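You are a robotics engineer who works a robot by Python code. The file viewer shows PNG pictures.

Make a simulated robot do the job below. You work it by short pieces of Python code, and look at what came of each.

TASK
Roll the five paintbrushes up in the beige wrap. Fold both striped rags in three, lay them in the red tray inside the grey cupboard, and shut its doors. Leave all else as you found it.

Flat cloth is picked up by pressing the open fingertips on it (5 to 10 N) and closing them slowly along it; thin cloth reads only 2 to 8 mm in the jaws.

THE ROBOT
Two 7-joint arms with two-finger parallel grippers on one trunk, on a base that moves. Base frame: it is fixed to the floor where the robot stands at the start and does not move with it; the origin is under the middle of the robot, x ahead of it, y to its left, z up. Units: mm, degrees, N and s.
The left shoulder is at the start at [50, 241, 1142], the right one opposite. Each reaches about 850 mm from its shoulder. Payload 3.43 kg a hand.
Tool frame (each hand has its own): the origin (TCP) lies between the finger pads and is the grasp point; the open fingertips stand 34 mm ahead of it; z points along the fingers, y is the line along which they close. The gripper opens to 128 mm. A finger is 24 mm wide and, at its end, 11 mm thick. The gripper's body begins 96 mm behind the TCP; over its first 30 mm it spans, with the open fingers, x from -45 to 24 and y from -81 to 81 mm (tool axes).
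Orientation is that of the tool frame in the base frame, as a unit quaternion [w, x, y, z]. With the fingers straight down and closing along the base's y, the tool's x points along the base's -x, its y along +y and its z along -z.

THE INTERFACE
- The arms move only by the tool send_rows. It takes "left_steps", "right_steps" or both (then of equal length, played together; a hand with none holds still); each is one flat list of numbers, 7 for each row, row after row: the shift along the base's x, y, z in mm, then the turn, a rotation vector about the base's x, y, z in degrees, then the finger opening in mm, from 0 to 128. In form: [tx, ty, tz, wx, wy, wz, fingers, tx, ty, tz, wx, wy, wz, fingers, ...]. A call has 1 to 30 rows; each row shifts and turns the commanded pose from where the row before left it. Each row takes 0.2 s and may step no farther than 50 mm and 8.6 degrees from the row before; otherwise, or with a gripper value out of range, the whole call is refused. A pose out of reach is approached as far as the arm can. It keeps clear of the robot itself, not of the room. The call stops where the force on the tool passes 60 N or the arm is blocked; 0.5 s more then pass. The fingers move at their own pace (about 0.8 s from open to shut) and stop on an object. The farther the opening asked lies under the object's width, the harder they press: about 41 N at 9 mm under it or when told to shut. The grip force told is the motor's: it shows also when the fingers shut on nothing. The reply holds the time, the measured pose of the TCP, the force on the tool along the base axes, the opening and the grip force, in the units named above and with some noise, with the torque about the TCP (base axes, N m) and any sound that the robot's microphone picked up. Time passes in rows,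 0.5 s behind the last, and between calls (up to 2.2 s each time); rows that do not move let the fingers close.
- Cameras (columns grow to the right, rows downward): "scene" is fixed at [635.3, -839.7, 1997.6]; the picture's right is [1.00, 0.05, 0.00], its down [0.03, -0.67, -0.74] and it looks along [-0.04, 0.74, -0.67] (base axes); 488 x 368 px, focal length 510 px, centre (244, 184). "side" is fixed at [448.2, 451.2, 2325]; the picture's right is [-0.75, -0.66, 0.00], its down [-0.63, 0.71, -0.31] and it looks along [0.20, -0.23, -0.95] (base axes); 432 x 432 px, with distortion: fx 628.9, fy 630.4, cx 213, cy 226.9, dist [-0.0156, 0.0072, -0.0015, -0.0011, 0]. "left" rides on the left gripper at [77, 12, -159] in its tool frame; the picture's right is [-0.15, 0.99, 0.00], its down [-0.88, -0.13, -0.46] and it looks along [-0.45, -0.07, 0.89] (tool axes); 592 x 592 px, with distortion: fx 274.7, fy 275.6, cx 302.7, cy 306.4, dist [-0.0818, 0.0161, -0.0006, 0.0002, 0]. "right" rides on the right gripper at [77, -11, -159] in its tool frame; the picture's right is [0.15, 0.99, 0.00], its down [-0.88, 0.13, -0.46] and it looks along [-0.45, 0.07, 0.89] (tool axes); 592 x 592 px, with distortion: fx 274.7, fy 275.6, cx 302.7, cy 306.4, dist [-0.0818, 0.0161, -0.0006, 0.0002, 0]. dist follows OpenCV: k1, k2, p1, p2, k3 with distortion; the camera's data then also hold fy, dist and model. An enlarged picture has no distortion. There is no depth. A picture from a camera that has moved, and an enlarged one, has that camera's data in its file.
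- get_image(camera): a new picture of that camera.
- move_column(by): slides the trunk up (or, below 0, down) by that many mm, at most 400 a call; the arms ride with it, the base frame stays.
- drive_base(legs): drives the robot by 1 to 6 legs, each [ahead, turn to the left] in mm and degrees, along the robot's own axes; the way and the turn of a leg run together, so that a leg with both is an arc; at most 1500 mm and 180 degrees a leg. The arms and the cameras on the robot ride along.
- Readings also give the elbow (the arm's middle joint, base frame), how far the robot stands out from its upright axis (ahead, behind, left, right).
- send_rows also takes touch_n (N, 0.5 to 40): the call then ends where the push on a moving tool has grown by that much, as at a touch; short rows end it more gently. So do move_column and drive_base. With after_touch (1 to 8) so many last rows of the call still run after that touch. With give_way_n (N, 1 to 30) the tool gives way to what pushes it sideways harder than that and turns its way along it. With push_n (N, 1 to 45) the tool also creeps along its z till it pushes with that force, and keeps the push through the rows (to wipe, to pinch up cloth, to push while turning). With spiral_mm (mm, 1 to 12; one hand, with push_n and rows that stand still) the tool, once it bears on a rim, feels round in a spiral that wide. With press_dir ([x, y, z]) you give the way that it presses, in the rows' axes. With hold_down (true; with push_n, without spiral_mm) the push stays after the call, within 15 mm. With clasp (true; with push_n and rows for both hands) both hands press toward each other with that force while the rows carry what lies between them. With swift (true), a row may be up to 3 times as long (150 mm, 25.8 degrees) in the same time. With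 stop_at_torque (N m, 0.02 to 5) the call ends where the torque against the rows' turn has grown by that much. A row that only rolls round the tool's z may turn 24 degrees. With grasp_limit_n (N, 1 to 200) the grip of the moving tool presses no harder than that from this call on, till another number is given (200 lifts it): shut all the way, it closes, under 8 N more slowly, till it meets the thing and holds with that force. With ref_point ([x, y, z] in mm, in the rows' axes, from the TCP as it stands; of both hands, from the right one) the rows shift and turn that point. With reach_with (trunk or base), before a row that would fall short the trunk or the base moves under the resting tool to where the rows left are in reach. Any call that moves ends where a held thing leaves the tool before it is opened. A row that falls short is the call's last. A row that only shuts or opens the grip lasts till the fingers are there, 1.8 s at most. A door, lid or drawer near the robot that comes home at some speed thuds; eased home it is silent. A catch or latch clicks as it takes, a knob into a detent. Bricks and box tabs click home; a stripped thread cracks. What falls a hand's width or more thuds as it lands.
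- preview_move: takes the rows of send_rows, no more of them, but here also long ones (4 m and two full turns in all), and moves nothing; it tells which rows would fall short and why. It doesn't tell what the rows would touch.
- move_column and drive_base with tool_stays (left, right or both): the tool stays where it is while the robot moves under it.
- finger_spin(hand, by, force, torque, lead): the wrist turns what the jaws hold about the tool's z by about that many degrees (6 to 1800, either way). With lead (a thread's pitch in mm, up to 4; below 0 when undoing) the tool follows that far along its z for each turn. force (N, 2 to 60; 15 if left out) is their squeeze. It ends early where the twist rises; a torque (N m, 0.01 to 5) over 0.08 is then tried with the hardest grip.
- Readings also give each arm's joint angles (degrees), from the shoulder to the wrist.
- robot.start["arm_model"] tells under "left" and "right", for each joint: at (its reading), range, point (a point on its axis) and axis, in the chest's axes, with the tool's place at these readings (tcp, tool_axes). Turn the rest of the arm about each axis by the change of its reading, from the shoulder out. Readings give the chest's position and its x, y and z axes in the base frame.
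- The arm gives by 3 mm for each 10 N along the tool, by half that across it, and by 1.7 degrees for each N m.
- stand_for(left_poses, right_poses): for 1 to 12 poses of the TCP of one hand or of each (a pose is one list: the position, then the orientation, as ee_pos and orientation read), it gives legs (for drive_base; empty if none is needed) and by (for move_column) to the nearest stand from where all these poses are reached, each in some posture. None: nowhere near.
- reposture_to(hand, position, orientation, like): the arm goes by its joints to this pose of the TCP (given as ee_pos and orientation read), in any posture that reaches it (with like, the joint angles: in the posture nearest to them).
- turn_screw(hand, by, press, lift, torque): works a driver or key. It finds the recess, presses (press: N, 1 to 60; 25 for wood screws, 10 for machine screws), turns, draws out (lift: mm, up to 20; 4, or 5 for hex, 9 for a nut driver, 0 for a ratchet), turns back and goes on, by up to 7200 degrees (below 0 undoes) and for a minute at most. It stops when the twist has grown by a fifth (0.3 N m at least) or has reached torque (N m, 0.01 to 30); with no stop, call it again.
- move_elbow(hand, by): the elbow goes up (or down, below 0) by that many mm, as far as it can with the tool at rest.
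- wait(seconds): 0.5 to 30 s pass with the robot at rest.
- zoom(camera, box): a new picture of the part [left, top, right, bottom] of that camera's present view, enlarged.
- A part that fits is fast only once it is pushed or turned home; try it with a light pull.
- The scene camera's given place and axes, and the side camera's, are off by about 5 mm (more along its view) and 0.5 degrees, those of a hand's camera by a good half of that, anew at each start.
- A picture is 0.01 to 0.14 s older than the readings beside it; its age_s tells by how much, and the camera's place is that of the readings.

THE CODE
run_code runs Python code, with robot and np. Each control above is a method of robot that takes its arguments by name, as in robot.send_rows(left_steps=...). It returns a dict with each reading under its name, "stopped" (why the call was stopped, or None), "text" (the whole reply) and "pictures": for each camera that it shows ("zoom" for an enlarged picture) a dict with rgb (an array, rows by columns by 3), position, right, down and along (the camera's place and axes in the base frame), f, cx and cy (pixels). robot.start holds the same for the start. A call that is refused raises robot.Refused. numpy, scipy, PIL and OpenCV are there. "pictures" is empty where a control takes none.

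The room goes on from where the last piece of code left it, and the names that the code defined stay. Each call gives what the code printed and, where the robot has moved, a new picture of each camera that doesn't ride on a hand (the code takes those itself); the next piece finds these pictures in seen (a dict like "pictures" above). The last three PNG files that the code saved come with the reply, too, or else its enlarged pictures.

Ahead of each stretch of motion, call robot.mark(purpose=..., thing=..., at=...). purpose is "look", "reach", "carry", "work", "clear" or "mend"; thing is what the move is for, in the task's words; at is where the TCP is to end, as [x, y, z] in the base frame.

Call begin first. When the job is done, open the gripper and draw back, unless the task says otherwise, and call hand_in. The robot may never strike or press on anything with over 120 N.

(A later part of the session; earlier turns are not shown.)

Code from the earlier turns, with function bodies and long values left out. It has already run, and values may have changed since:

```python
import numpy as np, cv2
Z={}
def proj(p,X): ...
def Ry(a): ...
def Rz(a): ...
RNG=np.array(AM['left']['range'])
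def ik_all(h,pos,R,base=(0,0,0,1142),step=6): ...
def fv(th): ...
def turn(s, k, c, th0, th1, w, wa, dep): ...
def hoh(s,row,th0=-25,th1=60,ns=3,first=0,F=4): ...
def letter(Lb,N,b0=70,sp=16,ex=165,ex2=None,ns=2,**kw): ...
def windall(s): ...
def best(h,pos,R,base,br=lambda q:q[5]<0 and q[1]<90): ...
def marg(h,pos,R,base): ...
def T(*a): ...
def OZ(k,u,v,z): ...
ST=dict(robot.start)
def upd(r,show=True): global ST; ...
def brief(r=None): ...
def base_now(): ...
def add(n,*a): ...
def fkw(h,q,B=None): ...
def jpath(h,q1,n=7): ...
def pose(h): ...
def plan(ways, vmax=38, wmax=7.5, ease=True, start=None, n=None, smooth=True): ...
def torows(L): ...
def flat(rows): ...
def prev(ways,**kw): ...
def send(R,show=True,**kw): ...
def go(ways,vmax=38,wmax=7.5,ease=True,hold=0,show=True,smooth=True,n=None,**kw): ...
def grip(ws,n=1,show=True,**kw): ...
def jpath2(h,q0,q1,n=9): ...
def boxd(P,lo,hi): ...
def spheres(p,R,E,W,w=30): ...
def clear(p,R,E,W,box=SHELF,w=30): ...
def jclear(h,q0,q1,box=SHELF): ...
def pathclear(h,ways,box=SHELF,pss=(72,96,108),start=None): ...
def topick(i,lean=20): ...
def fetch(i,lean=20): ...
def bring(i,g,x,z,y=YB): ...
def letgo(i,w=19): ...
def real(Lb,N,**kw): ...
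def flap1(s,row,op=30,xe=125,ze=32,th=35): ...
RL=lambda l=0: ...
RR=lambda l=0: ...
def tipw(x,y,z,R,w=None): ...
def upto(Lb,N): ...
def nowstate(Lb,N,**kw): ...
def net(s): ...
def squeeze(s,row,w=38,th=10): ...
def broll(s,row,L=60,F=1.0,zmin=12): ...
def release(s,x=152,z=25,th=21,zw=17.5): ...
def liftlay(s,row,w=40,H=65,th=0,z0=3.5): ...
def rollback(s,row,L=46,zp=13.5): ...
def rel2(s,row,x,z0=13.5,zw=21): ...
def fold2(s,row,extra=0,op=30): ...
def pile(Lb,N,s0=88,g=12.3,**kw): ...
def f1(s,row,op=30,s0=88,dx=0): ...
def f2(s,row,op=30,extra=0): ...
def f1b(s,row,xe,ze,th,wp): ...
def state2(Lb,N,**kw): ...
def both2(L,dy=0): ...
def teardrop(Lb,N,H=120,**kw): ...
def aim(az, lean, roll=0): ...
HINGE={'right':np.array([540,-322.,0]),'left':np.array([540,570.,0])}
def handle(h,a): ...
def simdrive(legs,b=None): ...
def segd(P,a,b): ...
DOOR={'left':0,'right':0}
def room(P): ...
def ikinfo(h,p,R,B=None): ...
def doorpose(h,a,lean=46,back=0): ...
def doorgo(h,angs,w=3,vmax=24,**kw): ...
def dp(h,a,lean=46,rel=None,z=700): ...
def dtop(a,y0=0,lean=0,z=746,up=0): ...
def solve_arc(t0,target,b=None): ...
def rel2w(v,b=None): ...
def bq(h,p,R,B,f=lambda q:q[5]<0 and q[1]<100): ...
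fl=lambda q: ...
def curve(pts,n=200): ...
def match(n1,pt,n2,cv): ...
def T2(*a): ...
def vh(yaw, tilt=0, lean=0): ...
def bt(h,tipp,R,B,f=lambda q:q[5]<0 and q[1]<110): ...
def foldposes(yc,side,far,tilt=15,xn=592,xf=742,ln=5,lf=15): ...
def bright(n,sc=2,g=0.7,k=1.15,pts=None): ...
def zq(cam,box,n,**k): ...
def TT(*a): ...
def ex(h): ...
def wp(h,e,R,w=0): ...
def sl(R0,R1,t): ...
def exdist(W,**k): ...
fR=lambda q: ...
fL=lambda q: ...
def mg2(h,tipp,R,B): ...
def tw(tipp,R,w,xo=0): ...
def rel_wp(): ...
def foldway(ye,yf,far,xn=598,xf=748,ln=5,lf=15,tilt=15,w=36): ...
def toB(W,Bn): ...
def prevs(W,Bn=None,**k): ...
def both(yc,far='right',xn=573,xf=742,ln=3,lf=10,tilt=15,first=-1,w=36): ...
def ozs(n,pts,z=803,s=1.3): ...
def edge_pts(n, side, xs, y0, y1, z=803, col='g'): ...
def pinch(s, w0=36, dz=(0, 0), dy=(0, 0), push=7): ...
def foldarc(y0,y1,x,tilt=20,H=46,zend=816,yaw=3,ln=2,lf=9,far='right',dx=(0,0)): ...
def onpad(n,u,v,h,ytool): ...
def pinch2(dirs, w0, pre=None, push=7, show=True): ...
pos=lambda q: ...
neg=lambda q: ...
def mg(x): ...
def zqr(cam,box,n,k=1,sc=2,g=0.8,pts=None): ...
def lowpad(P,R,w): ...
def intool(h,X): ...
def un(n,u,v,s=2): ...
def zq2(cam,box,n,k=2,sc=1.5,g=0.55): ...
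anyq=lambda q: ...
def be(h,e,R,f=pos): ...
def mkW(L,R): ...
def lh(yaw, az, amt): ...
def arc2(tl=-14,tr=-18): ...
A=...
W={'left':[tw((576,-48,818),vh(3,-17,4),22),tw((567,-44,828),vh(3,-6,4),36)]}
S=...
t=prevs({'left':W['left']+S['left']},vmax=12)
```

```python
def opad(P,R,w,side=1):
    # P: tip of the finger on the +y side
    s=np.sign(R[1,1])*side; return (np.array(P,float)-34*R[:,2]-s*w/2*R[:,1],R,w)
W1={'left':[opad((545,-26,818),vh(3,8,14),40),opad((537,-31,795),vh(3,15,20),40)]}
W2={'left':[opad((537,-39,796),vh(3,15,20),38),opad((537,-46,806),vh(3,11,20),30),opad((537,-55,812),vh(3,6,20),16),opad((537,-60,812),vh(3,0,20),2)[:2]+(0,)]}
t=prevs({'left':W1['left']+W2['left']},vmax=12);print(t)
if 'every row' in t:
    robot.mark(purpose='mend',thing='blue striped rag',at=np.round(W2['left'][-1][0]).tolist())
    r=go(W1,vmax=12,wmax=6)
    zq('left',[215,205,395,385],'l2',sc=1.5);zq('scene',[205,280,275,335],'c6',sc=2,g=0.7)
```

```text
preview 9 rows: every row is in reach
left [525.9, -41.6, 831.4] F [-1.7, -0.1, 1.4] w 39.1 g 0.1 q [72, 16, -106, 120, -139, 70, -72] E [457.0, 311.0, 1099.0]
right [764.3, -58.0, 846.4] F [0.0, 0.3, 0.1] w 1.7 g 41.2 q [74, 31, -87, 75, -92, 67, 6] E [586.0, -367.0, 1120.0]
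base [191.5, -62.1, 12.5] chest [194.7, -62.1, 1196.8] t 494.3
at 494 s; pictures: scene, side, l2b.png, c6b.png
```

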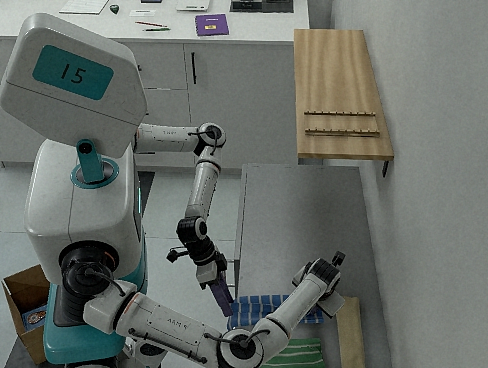

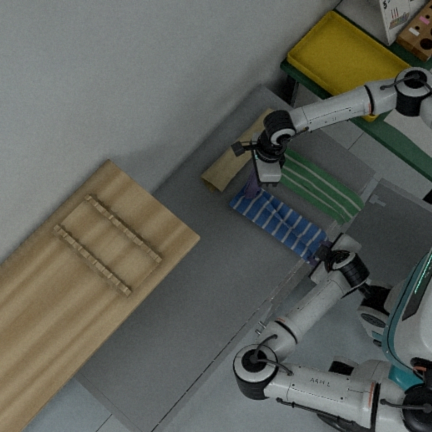

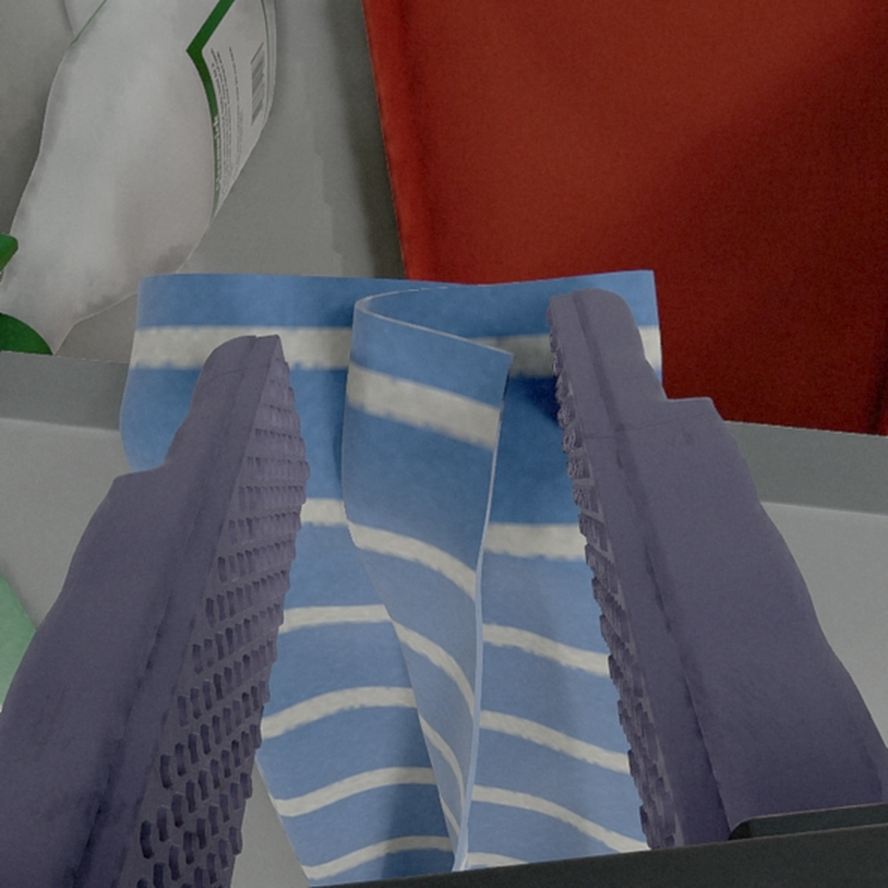

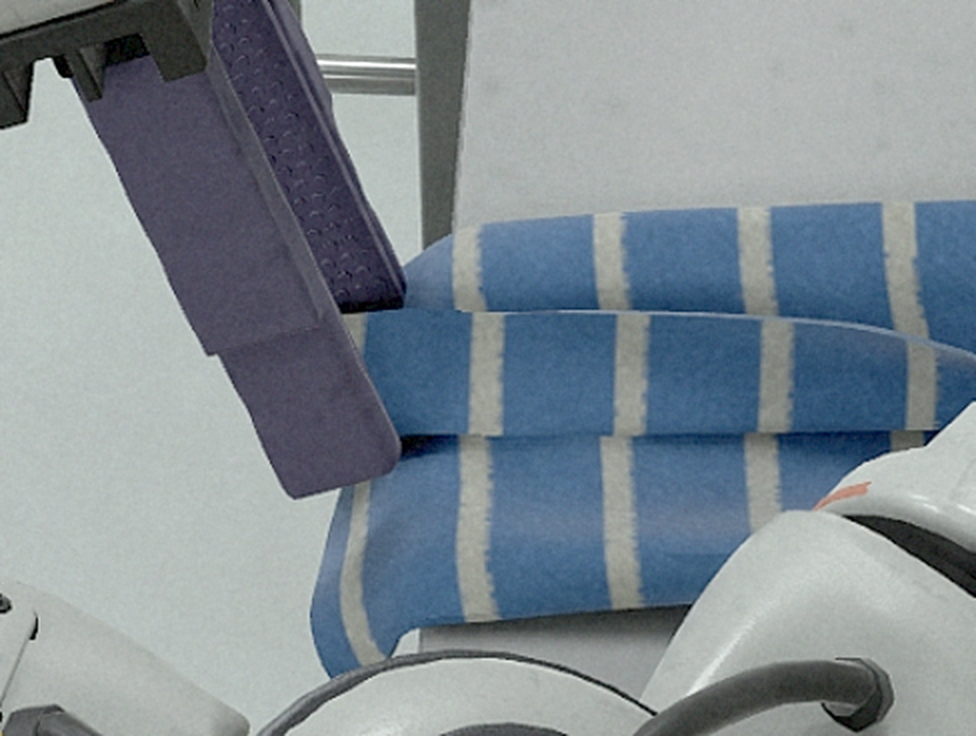

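```python
W2={'left':[opad((537,-40,797),vh(3,15,20),38),opad((537,-48,806),vh(3,11,20),30),opad((537,-56,811),vh(3,6,20),16),opad((537,-61,812),vh(3,0,20),2)[:2]+(0,)]}
r=go(W2,vmax=6,wmax=3)
r=grip({'left':0})
zq('left',[215,205,395,385],'l2',sc=1.5);zq('scene',[205,280,275,335],'c6',sc=2,g=0.7)
```

```text
left [525.5, -61.5, 843.8] F [-1.1, 0.6, 1.3] w 6.8 g 13.8 q [76, 0, -105, 111, -128, 86, -73] E [488.0, 231.0, 1118.9]
right [764.4, -57.8, 846.5] F [0.2, 0.2, -0.1] w 1.7 g 40.9 q [74, 31, -87, 75, -92, 67, 6] E [586.0, -367.0, 1120.0]
base [191.5, -62.1, 12.5] chest [194.8, -62.1, 1196.8] t 496.3
left [525.7, -61.7, 843.9] F [-1.3, 0.6, 1.2] w 6.8 g 13.8 q [76, 0, -105, 111, -128, 86, -73] E [488.0, 231.0, 1118.9]
right [764.4, -57.9, 846.4] F [0.1, 0.2, 0.1] w 1.7 g 41.0 q [74, 31, -87, 75, -92, 67, 6] E [586.0, -367.0, 1120.0]
base [191.5, -62.1, 12.5] chest [194.8, -62.1, 1196.8] t 496.6
at 497 s; pictures: scene, side, l2b.png, c6b.png
```

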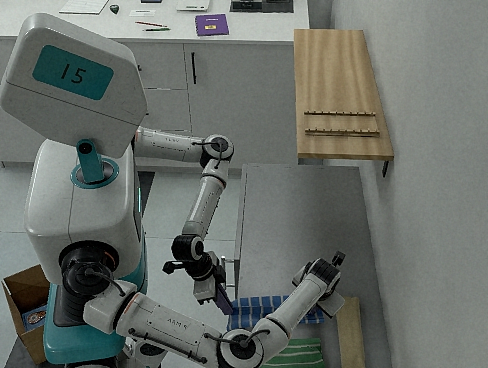

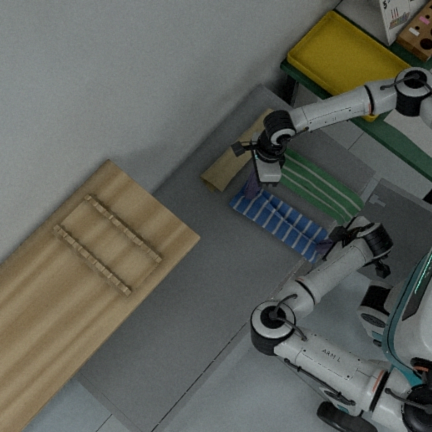

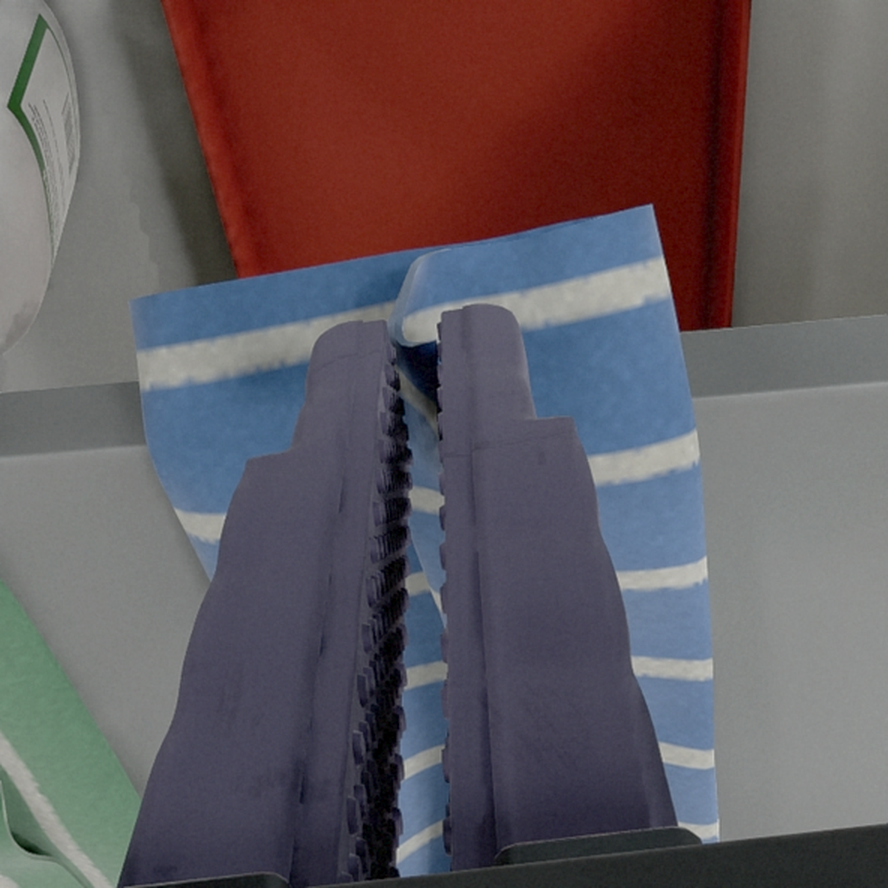

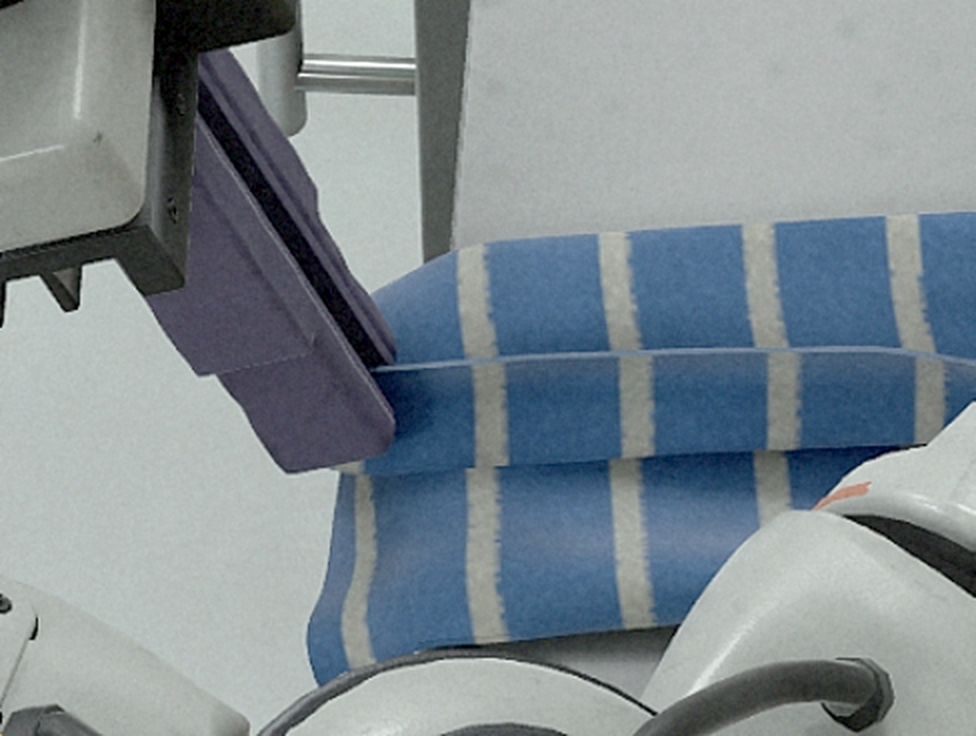

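```python
W={'left':[tw((535,-77,815),vh(3,-6,20),0),tw((533,-88,811),vh(3,-14,20),0)]}
S={'left':[tw((533,-94,810),vh(3,-12,20),16),tw((532,-112,809),vh(3,-4,20),22),tw((525,-122,830),vh(3,4,22),24)]}
t=prevs({'left':W['left']+S['left']},vmax=10);print(t)
if 'every row' in t:
    r=go(W,vmax=8,wmax=4)
    zq('left',[215,205,415,405],'l2',sc=1.5);zq('scene',[205,280,335,345],'c6',sc=2,g=0.7);zq('side',[220,160,340,280],'s3',sc=2)
```

```text
preview 9 rows: every row is in reach
left [521.2, -95.6, 842.6] F [-1.9, -0.8, 1.5] w 6.8 g 14.0 q [76, -17, -107, 96, -121, 96, -75] E [490.0, 140.0, 1123.0]
right [764.3, -57.7, 846.5] F [-0.1, 0.3, 0.2] w 1.7 g 41.1 q [74, 31, -87, 75, -92, 67, 6] E [586.0, -367.0, 1120.0]
base [191.5, -62.1, 12.5] chest [194.8, -62.1, 1196.8] t 498.3
at 498 s; pictures: scene, side, l2b.png, c6b.png, s3b.png
```

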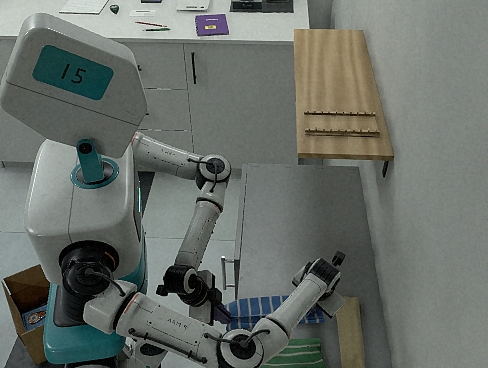

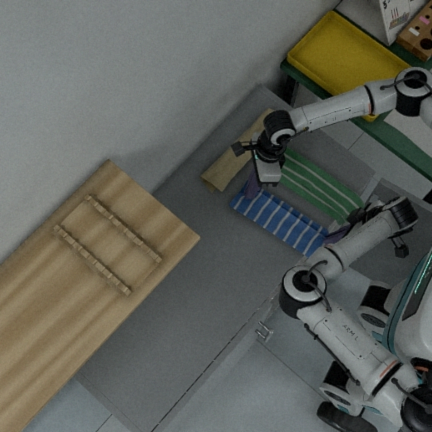

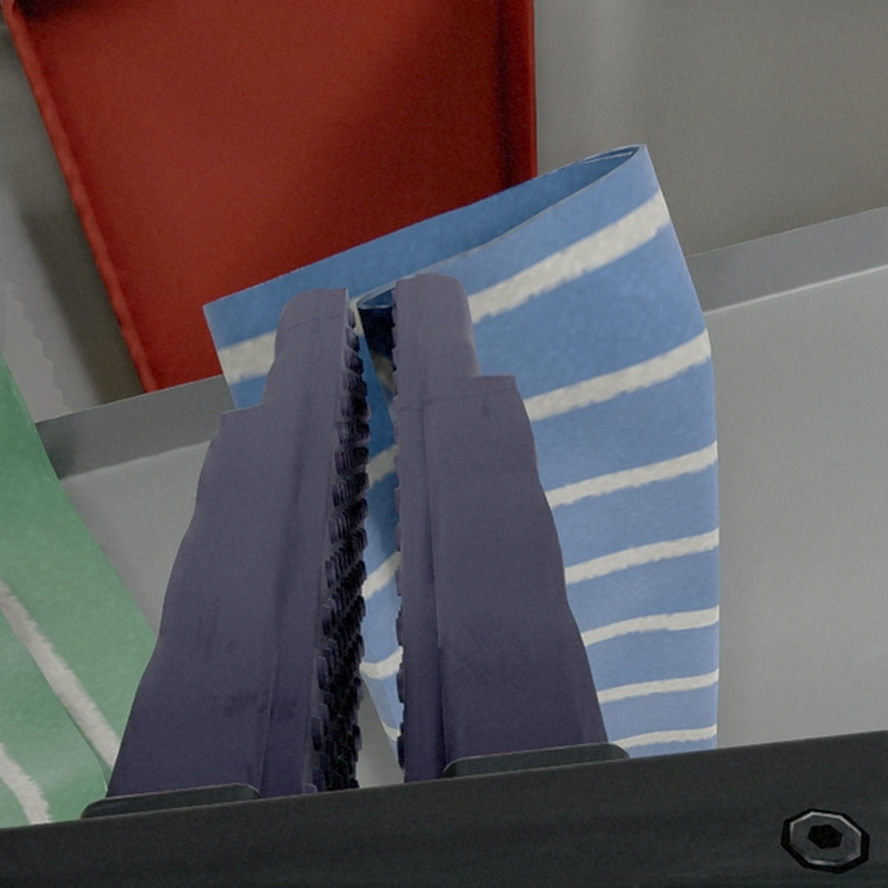

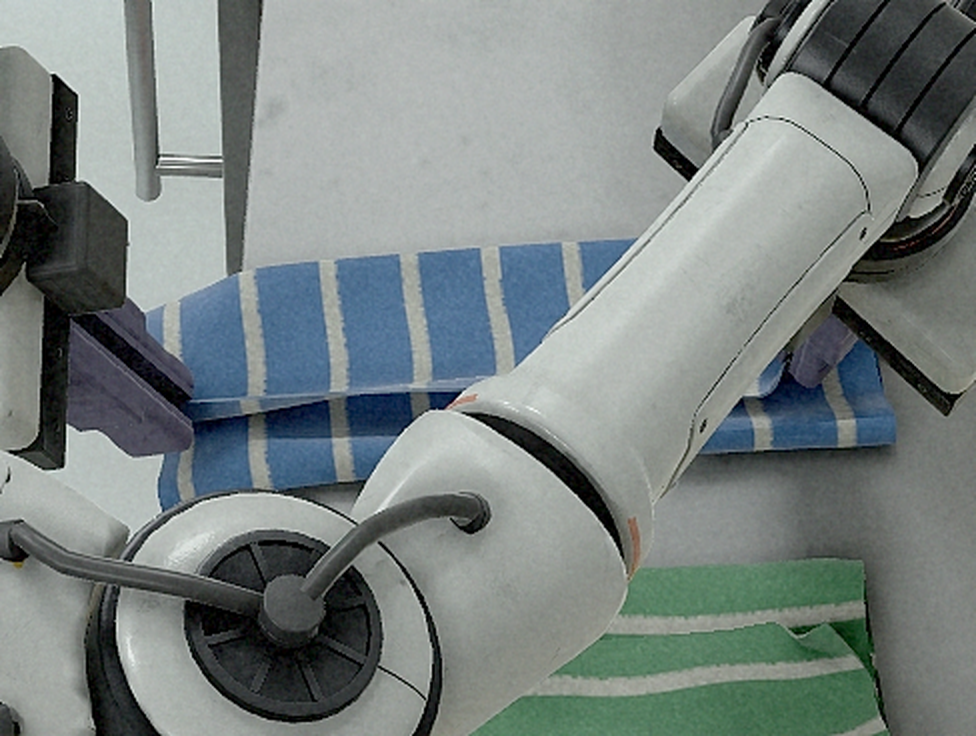

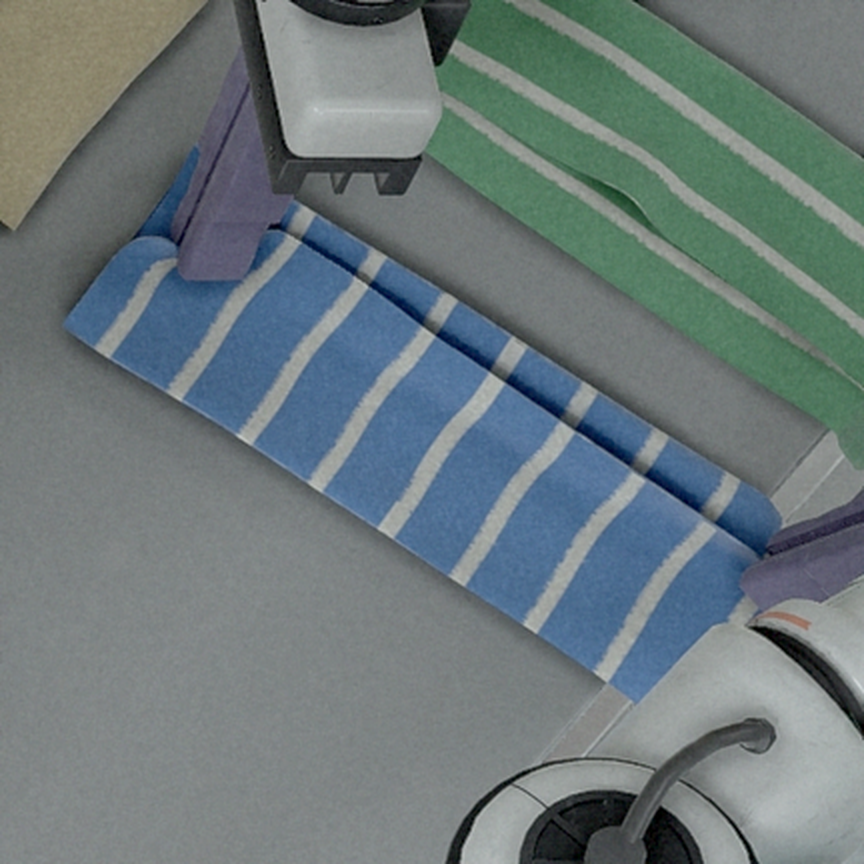

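```python
W={'left':[tw((533,-92,810),vh(3,-12,20),16),tw((533,-98,810),vh(3,-9,20),20),tw((532,-112,809),vh(3,-4,20),18),tw((524,-118,822),vh(3,2,24),18),tw((500,-112,836),vh(3,8,30),24)],
   'right':[tw((765,-47,818),vh(228,-14,0),20),tw((766,-48,821),vh(228,-7,0),30),tw((779,-61,816),vh(228,-2,0),24),tw((797,-80,814),vh(228,0,0),12),tw((796,-84,846),vh(222,0,4),12)]}
t=prevs(W,vmax=9,wmax=4);print(t)
if 'every row' in t:
    robot.mark(purpose='clear',thing='blue striped rag',at=np.round(W['right'][-1][0]).tolist())
    r=go(W,vmax=[5,5,9,9,14],wmax=4)
    zq('left',[240,220,440,420],'l2',sc=1.5);zq('right',[140,220,400,480],'r2',sc=1.5,g=0.6);zq('side',[220,150,360,290],'s3',sc=2)
```

```text
preview 13 rows: left hand would fall short: row 10, 11, 12, 13 (row 10: the arm would meet the robot's body; short by 7.0 mm and 2.0 degrees)
at 498 s; pictures: scene, side
```

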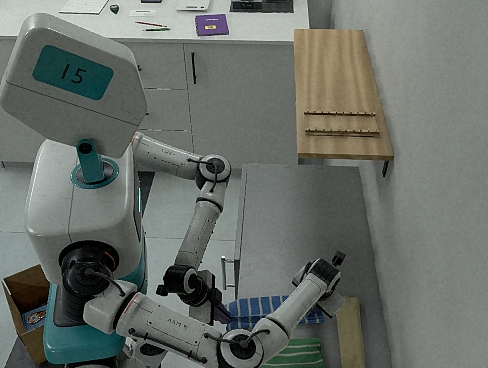

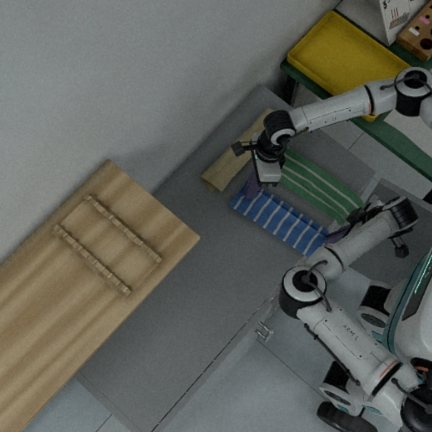

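```python
W['left'][3]=tw((532,-118,822),vh(3,3,18),18); W['left'][4]=tw((532,-108,848),vh(3,10,14),24)
t=prevs(W,vmax=9,wmax=4);print(t)
if 'every row' in t:
    robot.mark(purpose='clear',thing='blue striped rag',at=np.round(W['right'][-1][0]).tolist())
    r=go(W,vmax=[5,5,9,9,14],wmax=4)
    zq('left',[240,220,440,420],'l2',sc=1.5);zq('right',[140,220,400,480],'r2',sc=1.5,g=0.6);zq('side',[220,150,360,290],'s3',sc=2)
```

```text
preview 13 rows: every row is in reach
left [524.0, -102.1, 880.5] F [-1.2, -0.5, 0.3] w 22.8 g 0.0 q [76, 2, -96, 111, -121, 81, -77] E [487.0, 238.9, 1117.0]
right [793.3, -84.8, 879.7] F [0.7, 0.4, -2.5] w 12.2 g 0.0 q [82, 23, -92, 68, -98, 80, 16] E [602.0, -325.0, 1157.0]
base [191.5, -62.1, 12.5] chest [194.8, -62.3, 1196.5] t 501.0
at 501 s; pictures: scene, side, l2b.png, r2b.png, s3b.png
```

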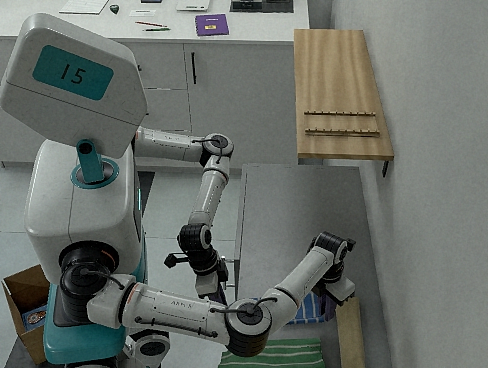

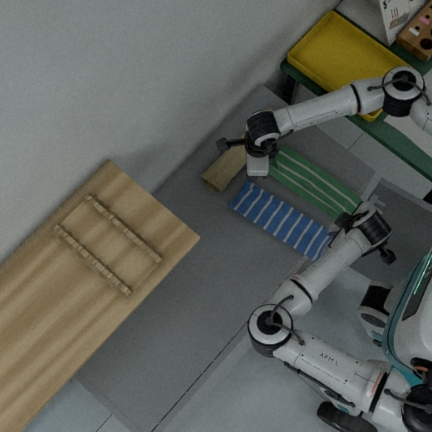

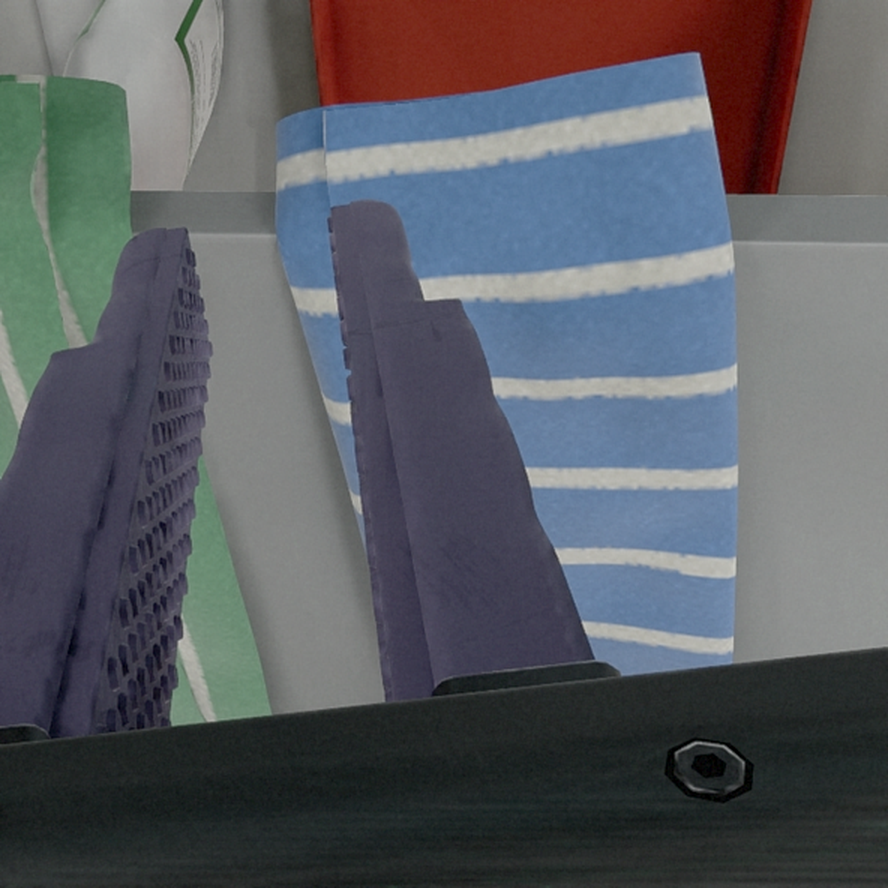

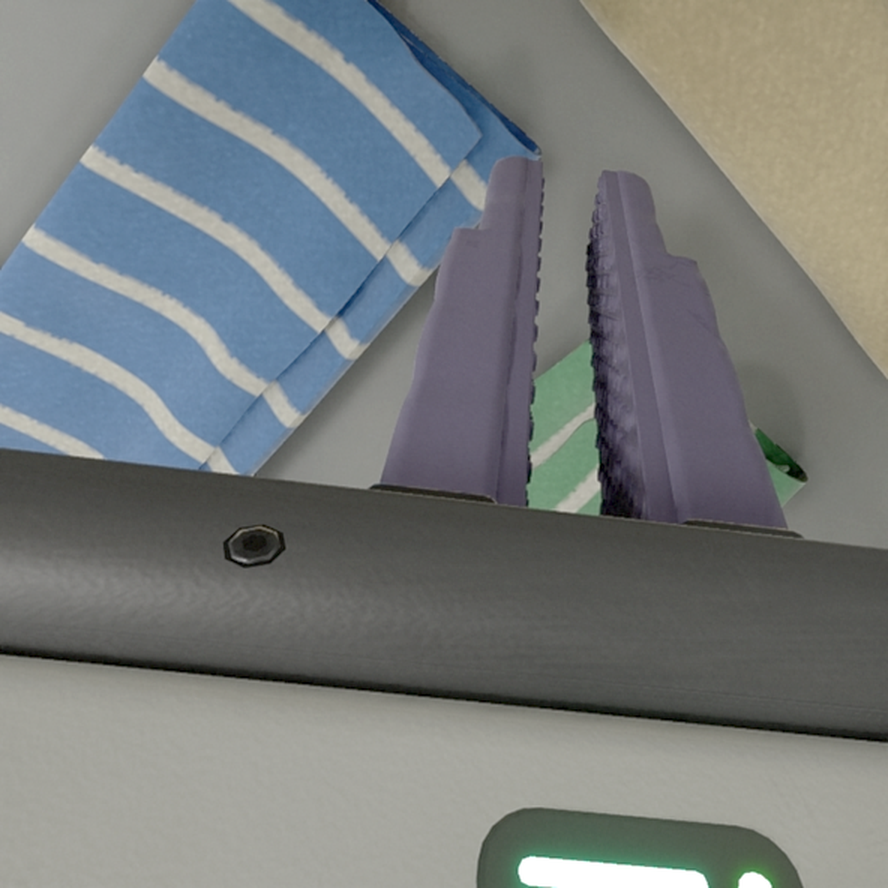

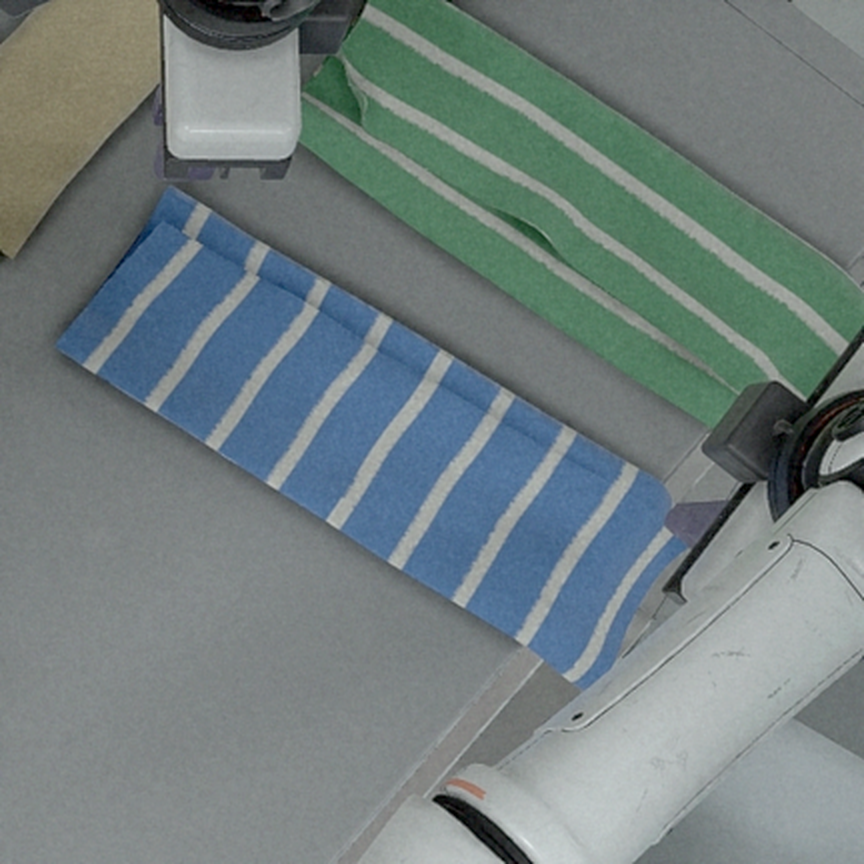

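```python
print(ST['stands out'],ST['trunk travel left (down, up)'],DOOR,HINGE)
print('blue',[OZ('s3',u/2,v/2,806) for u,v in [(168,186),(56,347),(525,645),(635,465)]])
zq('side',[310,180,375,245],'s4',sc=2)
MID=RNG.mean(1);HALF=(RNG[:,1]-RNG[:,0])/2
def nat(h,tipp,R,B,f=lambda q:True,n=1):
    s=[x for x in ik_all(h,np.array(tipp,float)-34*R[:,2],R,B) if f(x['q'])]
    if not s: return None
    b=min(s,key=lambda x:(((x['q']-MID)/HALF)**4).sum()); return (int(b['m']),np.round(b['q']).astype(int).tolist(),np.round(b['E']).astype(int).tolist())
seq=[('gclamp',(551,-195,798),aim(5,90,-90)),('bclamp',(551,-65,798),aim(13,90,-90)),('top',(500,-195,1040),aim(5,90,-90)),('entry',(505,-110,716),aim(5,102,-90)),
     ('deep',(880,-98,716),aim(5,102,-90)),('deepB',(880,7,716),aim(13,102,-90)),('mid',(780,-98,585),aim(5,75,-90)),('end',(660,-98,464),aim(5,48,-90)),('endB',(660,7,464),aim(13,48,-90))]
for B in [(170,320,0,1000),(170,320,0,950),(170,350,-5,960)]:
    print(B)
    for n,tp,R in seq: print('  ',n,'+',nat('right',tp,R,B,pos),'-',nat('right',tp,R,B,neg))
```

```text
[650.0, 280.0, 300.0, 410.0] [-367.0, 34.0] {'left': 0, 'right': 100} {'right': array([ 535., -322.,    0.]), 'left': array([535., 570.,   0.])}
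blue [array([795.6, -79.5, 806. ]), array([783.3,   6.9, 806. ]), array([555. , -22.7, 806. ]), array([ 569.6, -113.3,  806. ])]
(170, 320, 0, 1000)
   gclamp + (14, [-23, 9, 63, 114, -76, 58, -158], [108, 13, 718]) - (29, [-23, 9, 63, 114, 104, -58, 22], [108, 13, 718])
   bclamp + (14, [13, 107, -85, 130, 85, 70, 70], [206, -223, 1070]) - (14, [13, 107, -85, 130, -95, -70, -110], [206, -223, 1070])
   top + (15, [-18, 35, 90, 129, -80, 74, -108], [145, -117, 771]) - (15, [-12, 35, 89, 129, 98, -80, 73], [172, -117, 763])
   entry + (23, [-27, 82, -56, 105, 79, 92, 69], [203, -226, 943]) - (23, [-27, 82, -56, 105, -101, -92, -111], [203, -226, 943])
   deep + (52, [29, 42, -44, 55, 53, 37, 93], [349, -117, 796]) - (52, [42, 47, -75, 55, -101, -47, -93], [374, -136, 837])
   deepB + (60, [28, 38, -45, 62, 50, 34, 90], [352, -99, 782]) - (60, [42, 44, -74, 62, -103, -45, -99], [382, -121, 826])
   mid + (65, [3, 47, -24, 78, 67, 8, 73], [249, -142, 784]) - (44, [-1, 21, 11, 78, 89, -21, 19], [237, -38, 713])
   end + (24, [32, 67, -87, 87, 139, 20, 33], [294, -198, 881]) - (52, [-14, 33, 1, 87, 47, -27, 73], [177, -89, 742])
   endB + (12, [30, 61, -84, 94, 152, 25, 12], [307, -182, 856]) - (50, [-13, 30, -8, 94, 34, -29, 82], [179, -73, 732])
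(170, 320, 0, 950)
   gclamp + (23, [-24, 13, 66, 120, -79, 58, -147], [108, -7, 673]) - (23, [-19, 11, 68, 120, 98, -63, 34], [130, 3, 662])
   bclamp + (7, [-33, 4, 55, 136, -80, 52, -147], [63, 38, 685]) - (7, [-33, 4, 55, 136, 100, -52, 33], [63, 38, 685])
   top + (17, [-13, 45, 92, 126, -82, 80, -99], [174, -156, 752]) - (17, [-13, 45, 92, 126, 98, -80, 81], [174, -156, 752])
   entry + (18, [-20, 93, -66, 115, 83, 96, 67], [226, -232, 943]) - (18, [-20, 93, -66, 115, -97, -96, -113], [226, -232, 943])
   deep + (65, [25, 45, -34, 67, 53, 27, 89], [330, -132, 750]) - (65, [40, 53, -66, 67, -99, -40, -100], [355, -159, 802])
   deepB + (65, [27, 42, -42, 73, 59, 27, 82], [343, -121, 746]) - (63, [40, 49, -65, 73, -100, -37, -105], [366, -142, 787])
   mid + (53, [11, 62, -42, 88, 110, 17, 45], [265, -188, 798]) - (55, [-4, 39, -3, 88, 62, -8, 66], [224, -116, 708])
   end + (25, [-17, 39, 2, 97, -138, 31, -94], [168, -119, 716]) - (47, [-16, 31, 9, 97, 44, -37, 74], [165, -82, 690])
   endB + (16, [-15, 32, -4, 104, -148, 37, -93], [171, -85, 691]) - (40, [-15, 28, -1, 104, 34, -39, 80], [167, -64, 680])
(170, 350, -5, 960)
   gclamp + (22, [-20, 19, 58, 113, -78, 57, -150], [102, -5, 686]) - (31, [-15, 17, 61, 113, 98, -62, 32], [123, 5, 676])
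   bclamp + (14, [-29, 13, 49, 130, -79, 50, -148], [57, 36, 692]) - (14, [-25, 9, 51, 130, 98, -56, 33], [76, 52, 680])
   top + (22, [-11, 47, 81, 121, -82, 74, -105], [143, -131, 766]) - (22, [-4, 46, 79, 121, 95, -79, 75], [169, -130, 760])
   entry + (22, [-43, 91, -35, 109, 81, 88, 74], [180, -204, 945]) - (19, [-26, -3, 53, 109, 122, -61, -6], [76, 117, 675])
   deep + (51, [38, 41, -50, 54, 49, 33, 100], [340, -101, 776]) - (51, [51, 46, -80, 54, -103, -43, -88], [361, -118, 818])
   deepB + (60, [38, 39, -56, 62, 55, 32, 93], [346, -92, 771]) - (59, [49, 43, -78, 62, -105, -40, -94], [366, -107, 807])
   mid + (65, [15, 53, -37, 79, 76, 7, 71], [245, -139, 775]) - (51, [5, 28, 3, 79, 83, -21, 32], [231, -45, 690])
   end + (31, [-5, 49, -17, 88, -132, 23, -90], [180, -125, 753]) - (55, [-8, 37, -2, 88, 50, -33, 72], [169, -80, 712])
   endB + (20, [-5, 42, -19, 96, -143, 30, -89], [180, -95, 723]) - (47, [-8, 33, -9, 96, 40, -36, 78], [169, -59, 698])
at 501 s; pictures: s4b.png
```

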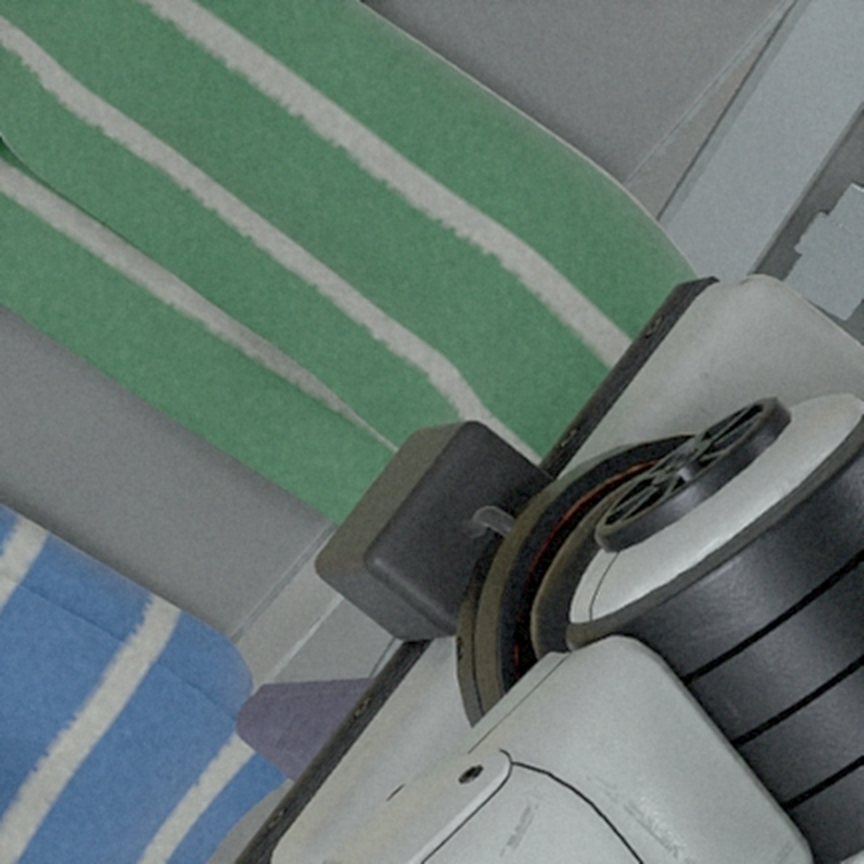

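```python
fam=lambda q:-20<q[4]<140 and -10<q[6]<160 and q[2]<30
seq=[('gclamp',(551,-195,798),aim(5,90,-90)),('bclamp',(551,-67,798),aim(8,90,-90)),('top',(505,-195,1040),aim(5,90,-90)),('top60',(505,-195,1040),aim(5,65,-90)),('topB',(505,-90,1040),aim(8,90,-90)),('entry',(505,-110,716),aim(5,102,-90)),
     ('deep',(880,-98,716),aim(5,102,-90)),('deepB',(880,7,716),aim(8,102,-90)),('mid',(780,-98,585),aim(5,75,-90)),('end',(660,-98,464),aim(5,48,-90)),('endB',(660,7,464),aim(8,48,-90))]
for B in [(150,350,-10,960),(160,330,-20,930),(130,400,-5,930),(150,350,-10,1040)]:
    print(B,room(np.array([B[:3]])))
    for n,tp,R in seq: print('  ',n,nat('right',tp,R,B,fam))
```

```text
(150, 350, -10, 960) {'box': 301, 'cupboard': 405, 'leg': 818, 'left': 383, 'right': 730}
   gclamp (33, [26, 106, -73, 110, 79, 48, 96], [81, -191, 1020])
   bclamp (13, [29, 103, -77, 130, 95, 46, 68], [85, -195, 1005])
   top (24, [114, 121, -86, 120, 124, -32, 61], [-20, -144, 902])
   top60 (35, [87, 109, -49, 109, 116, -61, 80], [21, -175, 978])
   topB (6, [105, 124, -79, 138, 109, -22, 84], [-39, -134, 922])
   entry (36, [-29, 84, -35, 108, 76, 71, 76], [98, -198, 916])
   deep (33, [50, 29, -60, 36, 43, 37, 109], [350, -69, 788])
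   deepB (49, [43, 26, -53, 52, 49, 29, 91], [335, -52, 758])
   mid (67, [32, 47, -54, 69, 66, 7, 84], [246, -131, 778])
   end (61, [6, 38, -16, 81, 50, -32, 75], [169, -88, 716])
   endB (52, [3, 29, -19, 91, 30, -37, 88], [165, -47, 688])
(160, 330, -20, 930) {'box': 306, 'cupboard': 395, 'leg': 796, 'left': 372, 'right': 709}
   gclamp (30, [17, 97, -48, 114, 77, 31, 95], [25, -207, 954])
   bclamp (11, [-17, 34, 16, 133, 72, -29, 63], [10, -60, 681])
   top (24, [108, 105, -82, 119, 120, -26, 71], [-34, -180, 914])
   top60 (38, [67, 85, -20, 106, 103, -71, 90], [57, -217, 934])
   topB (8, [29, 44, 30, 136, 76, -75, 99], [161, -165, 752])
   entry (30, [-10, 79, -41, 114, 72, 53, 75], [24, -198, 856])
   deep (28, [56, 16, -64, 31, 37, 34, 112], [343, -67, 770])
   deepB (37, [51, 15, -62, 47, 52, 26, 90], [332, -55, 747])
   mid (54, [33, 31, -42, 69, 76, -8, 58], [225, -110, 711])
   end (55, [18, 33, -28, 83, 44, -38, 80], [162, -98, 683])
   endB (46, [13, 24, -30, 92, 28, -44, 90], [162, -52, 654])
(130, 400, -5, 930) {'box': 297, 'cupboard': 425, 'leg': 872, 'left': 403, 'right': 783}
   gclamp (35, [25, 112, -75, 102, 76, 53, 109], [97, -135, 1020])
   bclamp (18, [32, 113, -79, 125, 88, 47, 85], [82, -132, 1019])
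   top (27, [115, 120, -80, 106, 127, -41, 57], [8, -111, 876])
   top60 (41, [94, 105, -48, 94, 112, -73, 75], [65, -141, 939])
   topB (18, [116, 124, -79, 126, 115, -36, 76], [-6, -100, 866])
   entry (36, [22, 95, -90, 105, 82, 79, 84], [128, -154, 938])
   deep (28, [53, 36, -62, 30, 40, 40, 119], [357, -33, 781])
   deepB (50, [46, 37, -57, 53, 55, 30, 96], [335, -36, 760])
   mid (48, [18, 26, 11, 67, 81, -33, 25], [249, 9, 672])
   end (64, [3, 41, -3, 79, 61, -37, 65], [171, -51, 698])
   endB (51, [0, 36, -8, 92, 41, -39, 82], [162, -24, 676])
(150, 350, -10, 1040) {'box': 301, 'cupboard': 405, 'leg': 818, 'left': 383, 'right': 730}
   gclamp (43, [-8, 95, -49, 100, 80, 57, 92], [118, -204, 1049])
   bclamp (24, [-28, 14, 29, 119, 102, -36, 16], [22, 41, 768])
   top (17, [48, 130, -72, 122, 62, 34, 128], [-17, -119, 1168])
   top60 (27, [99, 115, -73, 116, 113, -51, 75], [-5, -160, 1027])
   topB (3, [64, 131, -77, 140, 72, 19, 113], [-50, -111, 1126])
   entry (44, [-11, 70, -52, 91, 67, 71, 80], [97, -176, 920])
   deep None
   deepB None
   mid (45, [36, 37, -64, 47, 46, 21, 106], [281, -95, 836])
   end (57, [12, 35, -28, 62, 68, -18, 57], [200, -76, 790])
   endB (47, [6, 25, -23, 73, 36, -23, 78], [183, -26, 759])
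at 501 s; pictures: none, as the robot has not moved
```

```python
hd=base_now()[2]
W={'left':[(np.array([500,60,915.]),vh(8,12,14),30),(rel2w((270,300,895)),vh(hd,8,14),30),(rel2w((200,400,790)),vh(hd,0,10),30)],
   'right':[(np.array([765,-120,925.]),aim(10,15,-135),24),(np.array([710,-185,935.]),aim(20,38,-115),40),(rel2w((425,-250,925)),aim(25,55,-100),48)]}
print([np.round(a[0]) for a in W['left']],W['right'][-1][0])
print(prevs(W))
from scipy.optimize import least_squares
def legs_(x): return [[0,x[0]],[x[1],0],[x[2],-10-(hd+x[0])]]
for L3 in (0,60,100):
    s=least_squares(lambda x:simdrive(legs_([x[0],x[1],L3]))[-1,:2]-[150,350],[85,400]);L=legs_([*s.x,L3]);P=simdrive(L)
    print(np.round(L).tolist(),room(P),'handle',np.linalg.norm(P[:,:2]-[498,171],axis=1).min().round())
```

```text
[array([500.,  60., 915.]), array([390., 289., 895.]), array([300., 372., 790.])] [ 660.5 -214.2  925. ]
preview 17 rows: left hand would fall short: row 9, 10, 11, 12, 13, 14 (row 9: joint 4 at its end (1 is at the shoulder); short by 40.0 mm and 1.0 degrees)
[[0.0, 83.0], [414.0, 0.0], [0.0, -106.0]] {'box': 298, 'cupboard': 363, 'leg': 422, 'left': 356, 'right': 318} handle 328.0
[[0.0, 89.0], [383.0, 0.0], [60.0, -112.0]] {'box': 259, 'cupboard': 363, 'leg': 422, 'left': 369, 'right': 318} handle 347.0
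[[0.0, 93.0], [363.0, 0.0], [100.0, -116.0]] {'box': 235, 'cupboard': 363, 'leg': 422, 'left': 377, 'right': 318} handle 358.0
at 501 s; pictures: scene, side
```

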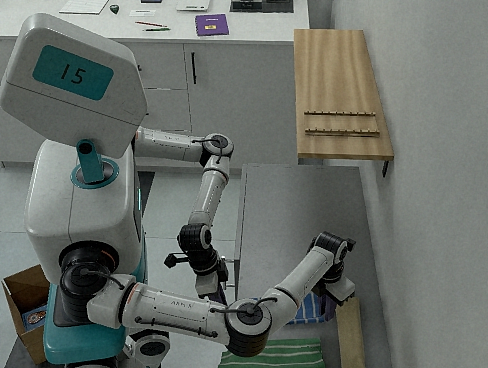

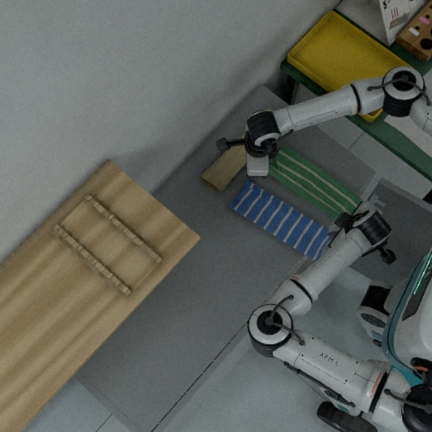

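```python
W['left']=[(np.array([515,70,905.]),vh(8,10,12),30),(np.array([465,330,880.]),vh(hd,2,10),30),(np.array([315,410,790.]),vh(hd+5,0,10),30)]
t=prevs(W);print(t)
if 'every row' in t:
    robot.mark(purpose='clear',thing='striped rags',at=[660,-214,925])
    r=go(W,vmax=42,wmax=8)
    print(ST['stands out'])
    for h in ['left','right']: print(h,np.linalg.norm(np.array(ST[h+'_elbow'])[:2]-base_now()[:2]).round(),Rz(-hd)@(np.array(ST[h+'_elbow'])-[*base_now()[:2],0]))
```

```text
preview 18 rows: every row is in reach
left [315.8, 409.1, 789.0] F [-1.2, -0.7, 0.4] w 30.6 g 0.0 q [66, 108, -114, 130, -123, 41, -141] E [54.0, 462.0, 1220.0]
right [660.6, -213.6, 925.2] F [3.3, -0.1, 0.0] w 47.3 g 0.1 q [-19, 50, -6, 143, -164, 56, -46] E [303.0, -527.0, 1000.0]
base [191.5, -62.1, 12.5] chest [194.8, -62.1, 1196.5] t 507.7
[470.0, 280.0, 600.0, 550.0]
left 542.0 [ -20.8  541.4 1220. ]
right 478.0 [   8.2 -478.  1000. ]
at 508 s; pictures: scene, side
```

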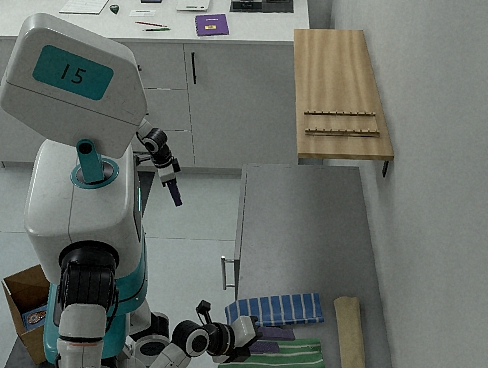

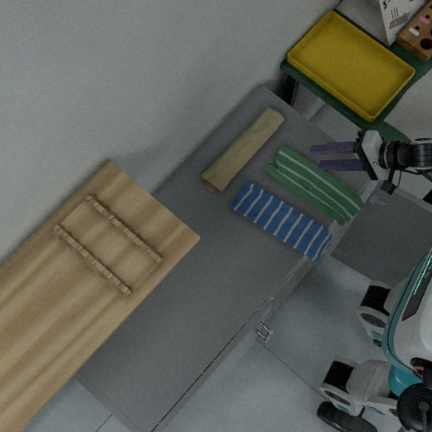

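```python
tp=np.array([[-420,0,1200],[-430,300,1200],[-330,650,1200],[-330,0,780],[-330,400,780]],float)
c=[]
for k,p in Z.items():
    if not isinstance(p,dict) or 'rgb' not in p or p.get('cam') not in('left','right'): continue
    d=(tp-np.array(p['position']))@np.array(p['along']); uv=proj(p,tp); H,Wd=p['rgb'].shape[:2]
    dd=np.linalg.norm(tp-np.array(p['position']),axis=1)
    ok=(d/dd>0.6)&(uv[:,0]>0)&(uv[:,0]<Wd)&(uv[:,1]>0)&(uv[:,1]<(360 if p['f']<300 else H))
    if ok.sum()>=2: c.append((int(ok.sum()),k,np.round(p['position']).tolist(),round(p['f'])))
print(sorted(c,reverse=True)[:12])
```

```text
[]
at 508 s; pictures: none, as the robot has not moved
```

```python
robot.mark(purpose='clear',thing='striped rags',at=[316,409,789])
r=robot.move_elbow(hand='left',by=-230);upd(r)
print(r['text'][:300]);print(ST['stands out'])
for h in ['left','right']: print(h,np.linalg.norm(np.array(ST[h+'_elbow'])[:2]-base_now()[:2]).round(),Rz(-hd)@(np.array(ST[h+'_elbow'])-[*base_now()[:2],0]))
```

```text
left [315.9, 409.4, 789.4] F [-1.6, -0.4, 0.7] w 30.6 g 0.2 q [130, 142, -145, 130, -129, 80, -172] E [-19.0, 343.0, 1032.0]
right [660.7, -213.7, 925.2] F [2.9, -0.8, -0.4] w 47.3 g 0.1 q [-19, 50, -6, 143, -164, 56, -46] E [303.0, -528.0, 1000.0]
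base [191.5, -62.1, 12.5] chest [194.8, -62.1, 1196.3] t 509.8
t: 509.8
left_ee_pos: [315.9, 409.4, 789.4]
left_orientation: [0.088, -0.151, 0.984, -0.013]
left_wrist_force: [-1.6, -0.4, 0.7]
left_moment: [0.02, -0.2, 0.18]
left_width: 30.6
left_grip_force: 0.2
left_joint angles: [129.9, 141.8, -145.3, 129.5, -128.6, 80.4, -172.4]
left_elbow: [-19.0, 343.0, 103
[470.0, 280.0, 510.0, 550.0]
left 457.0 [-117.8  441.1 1032. ]
right 479.0 [   8. -479. 1000.]
at 510 s; pictures: scene, side
```

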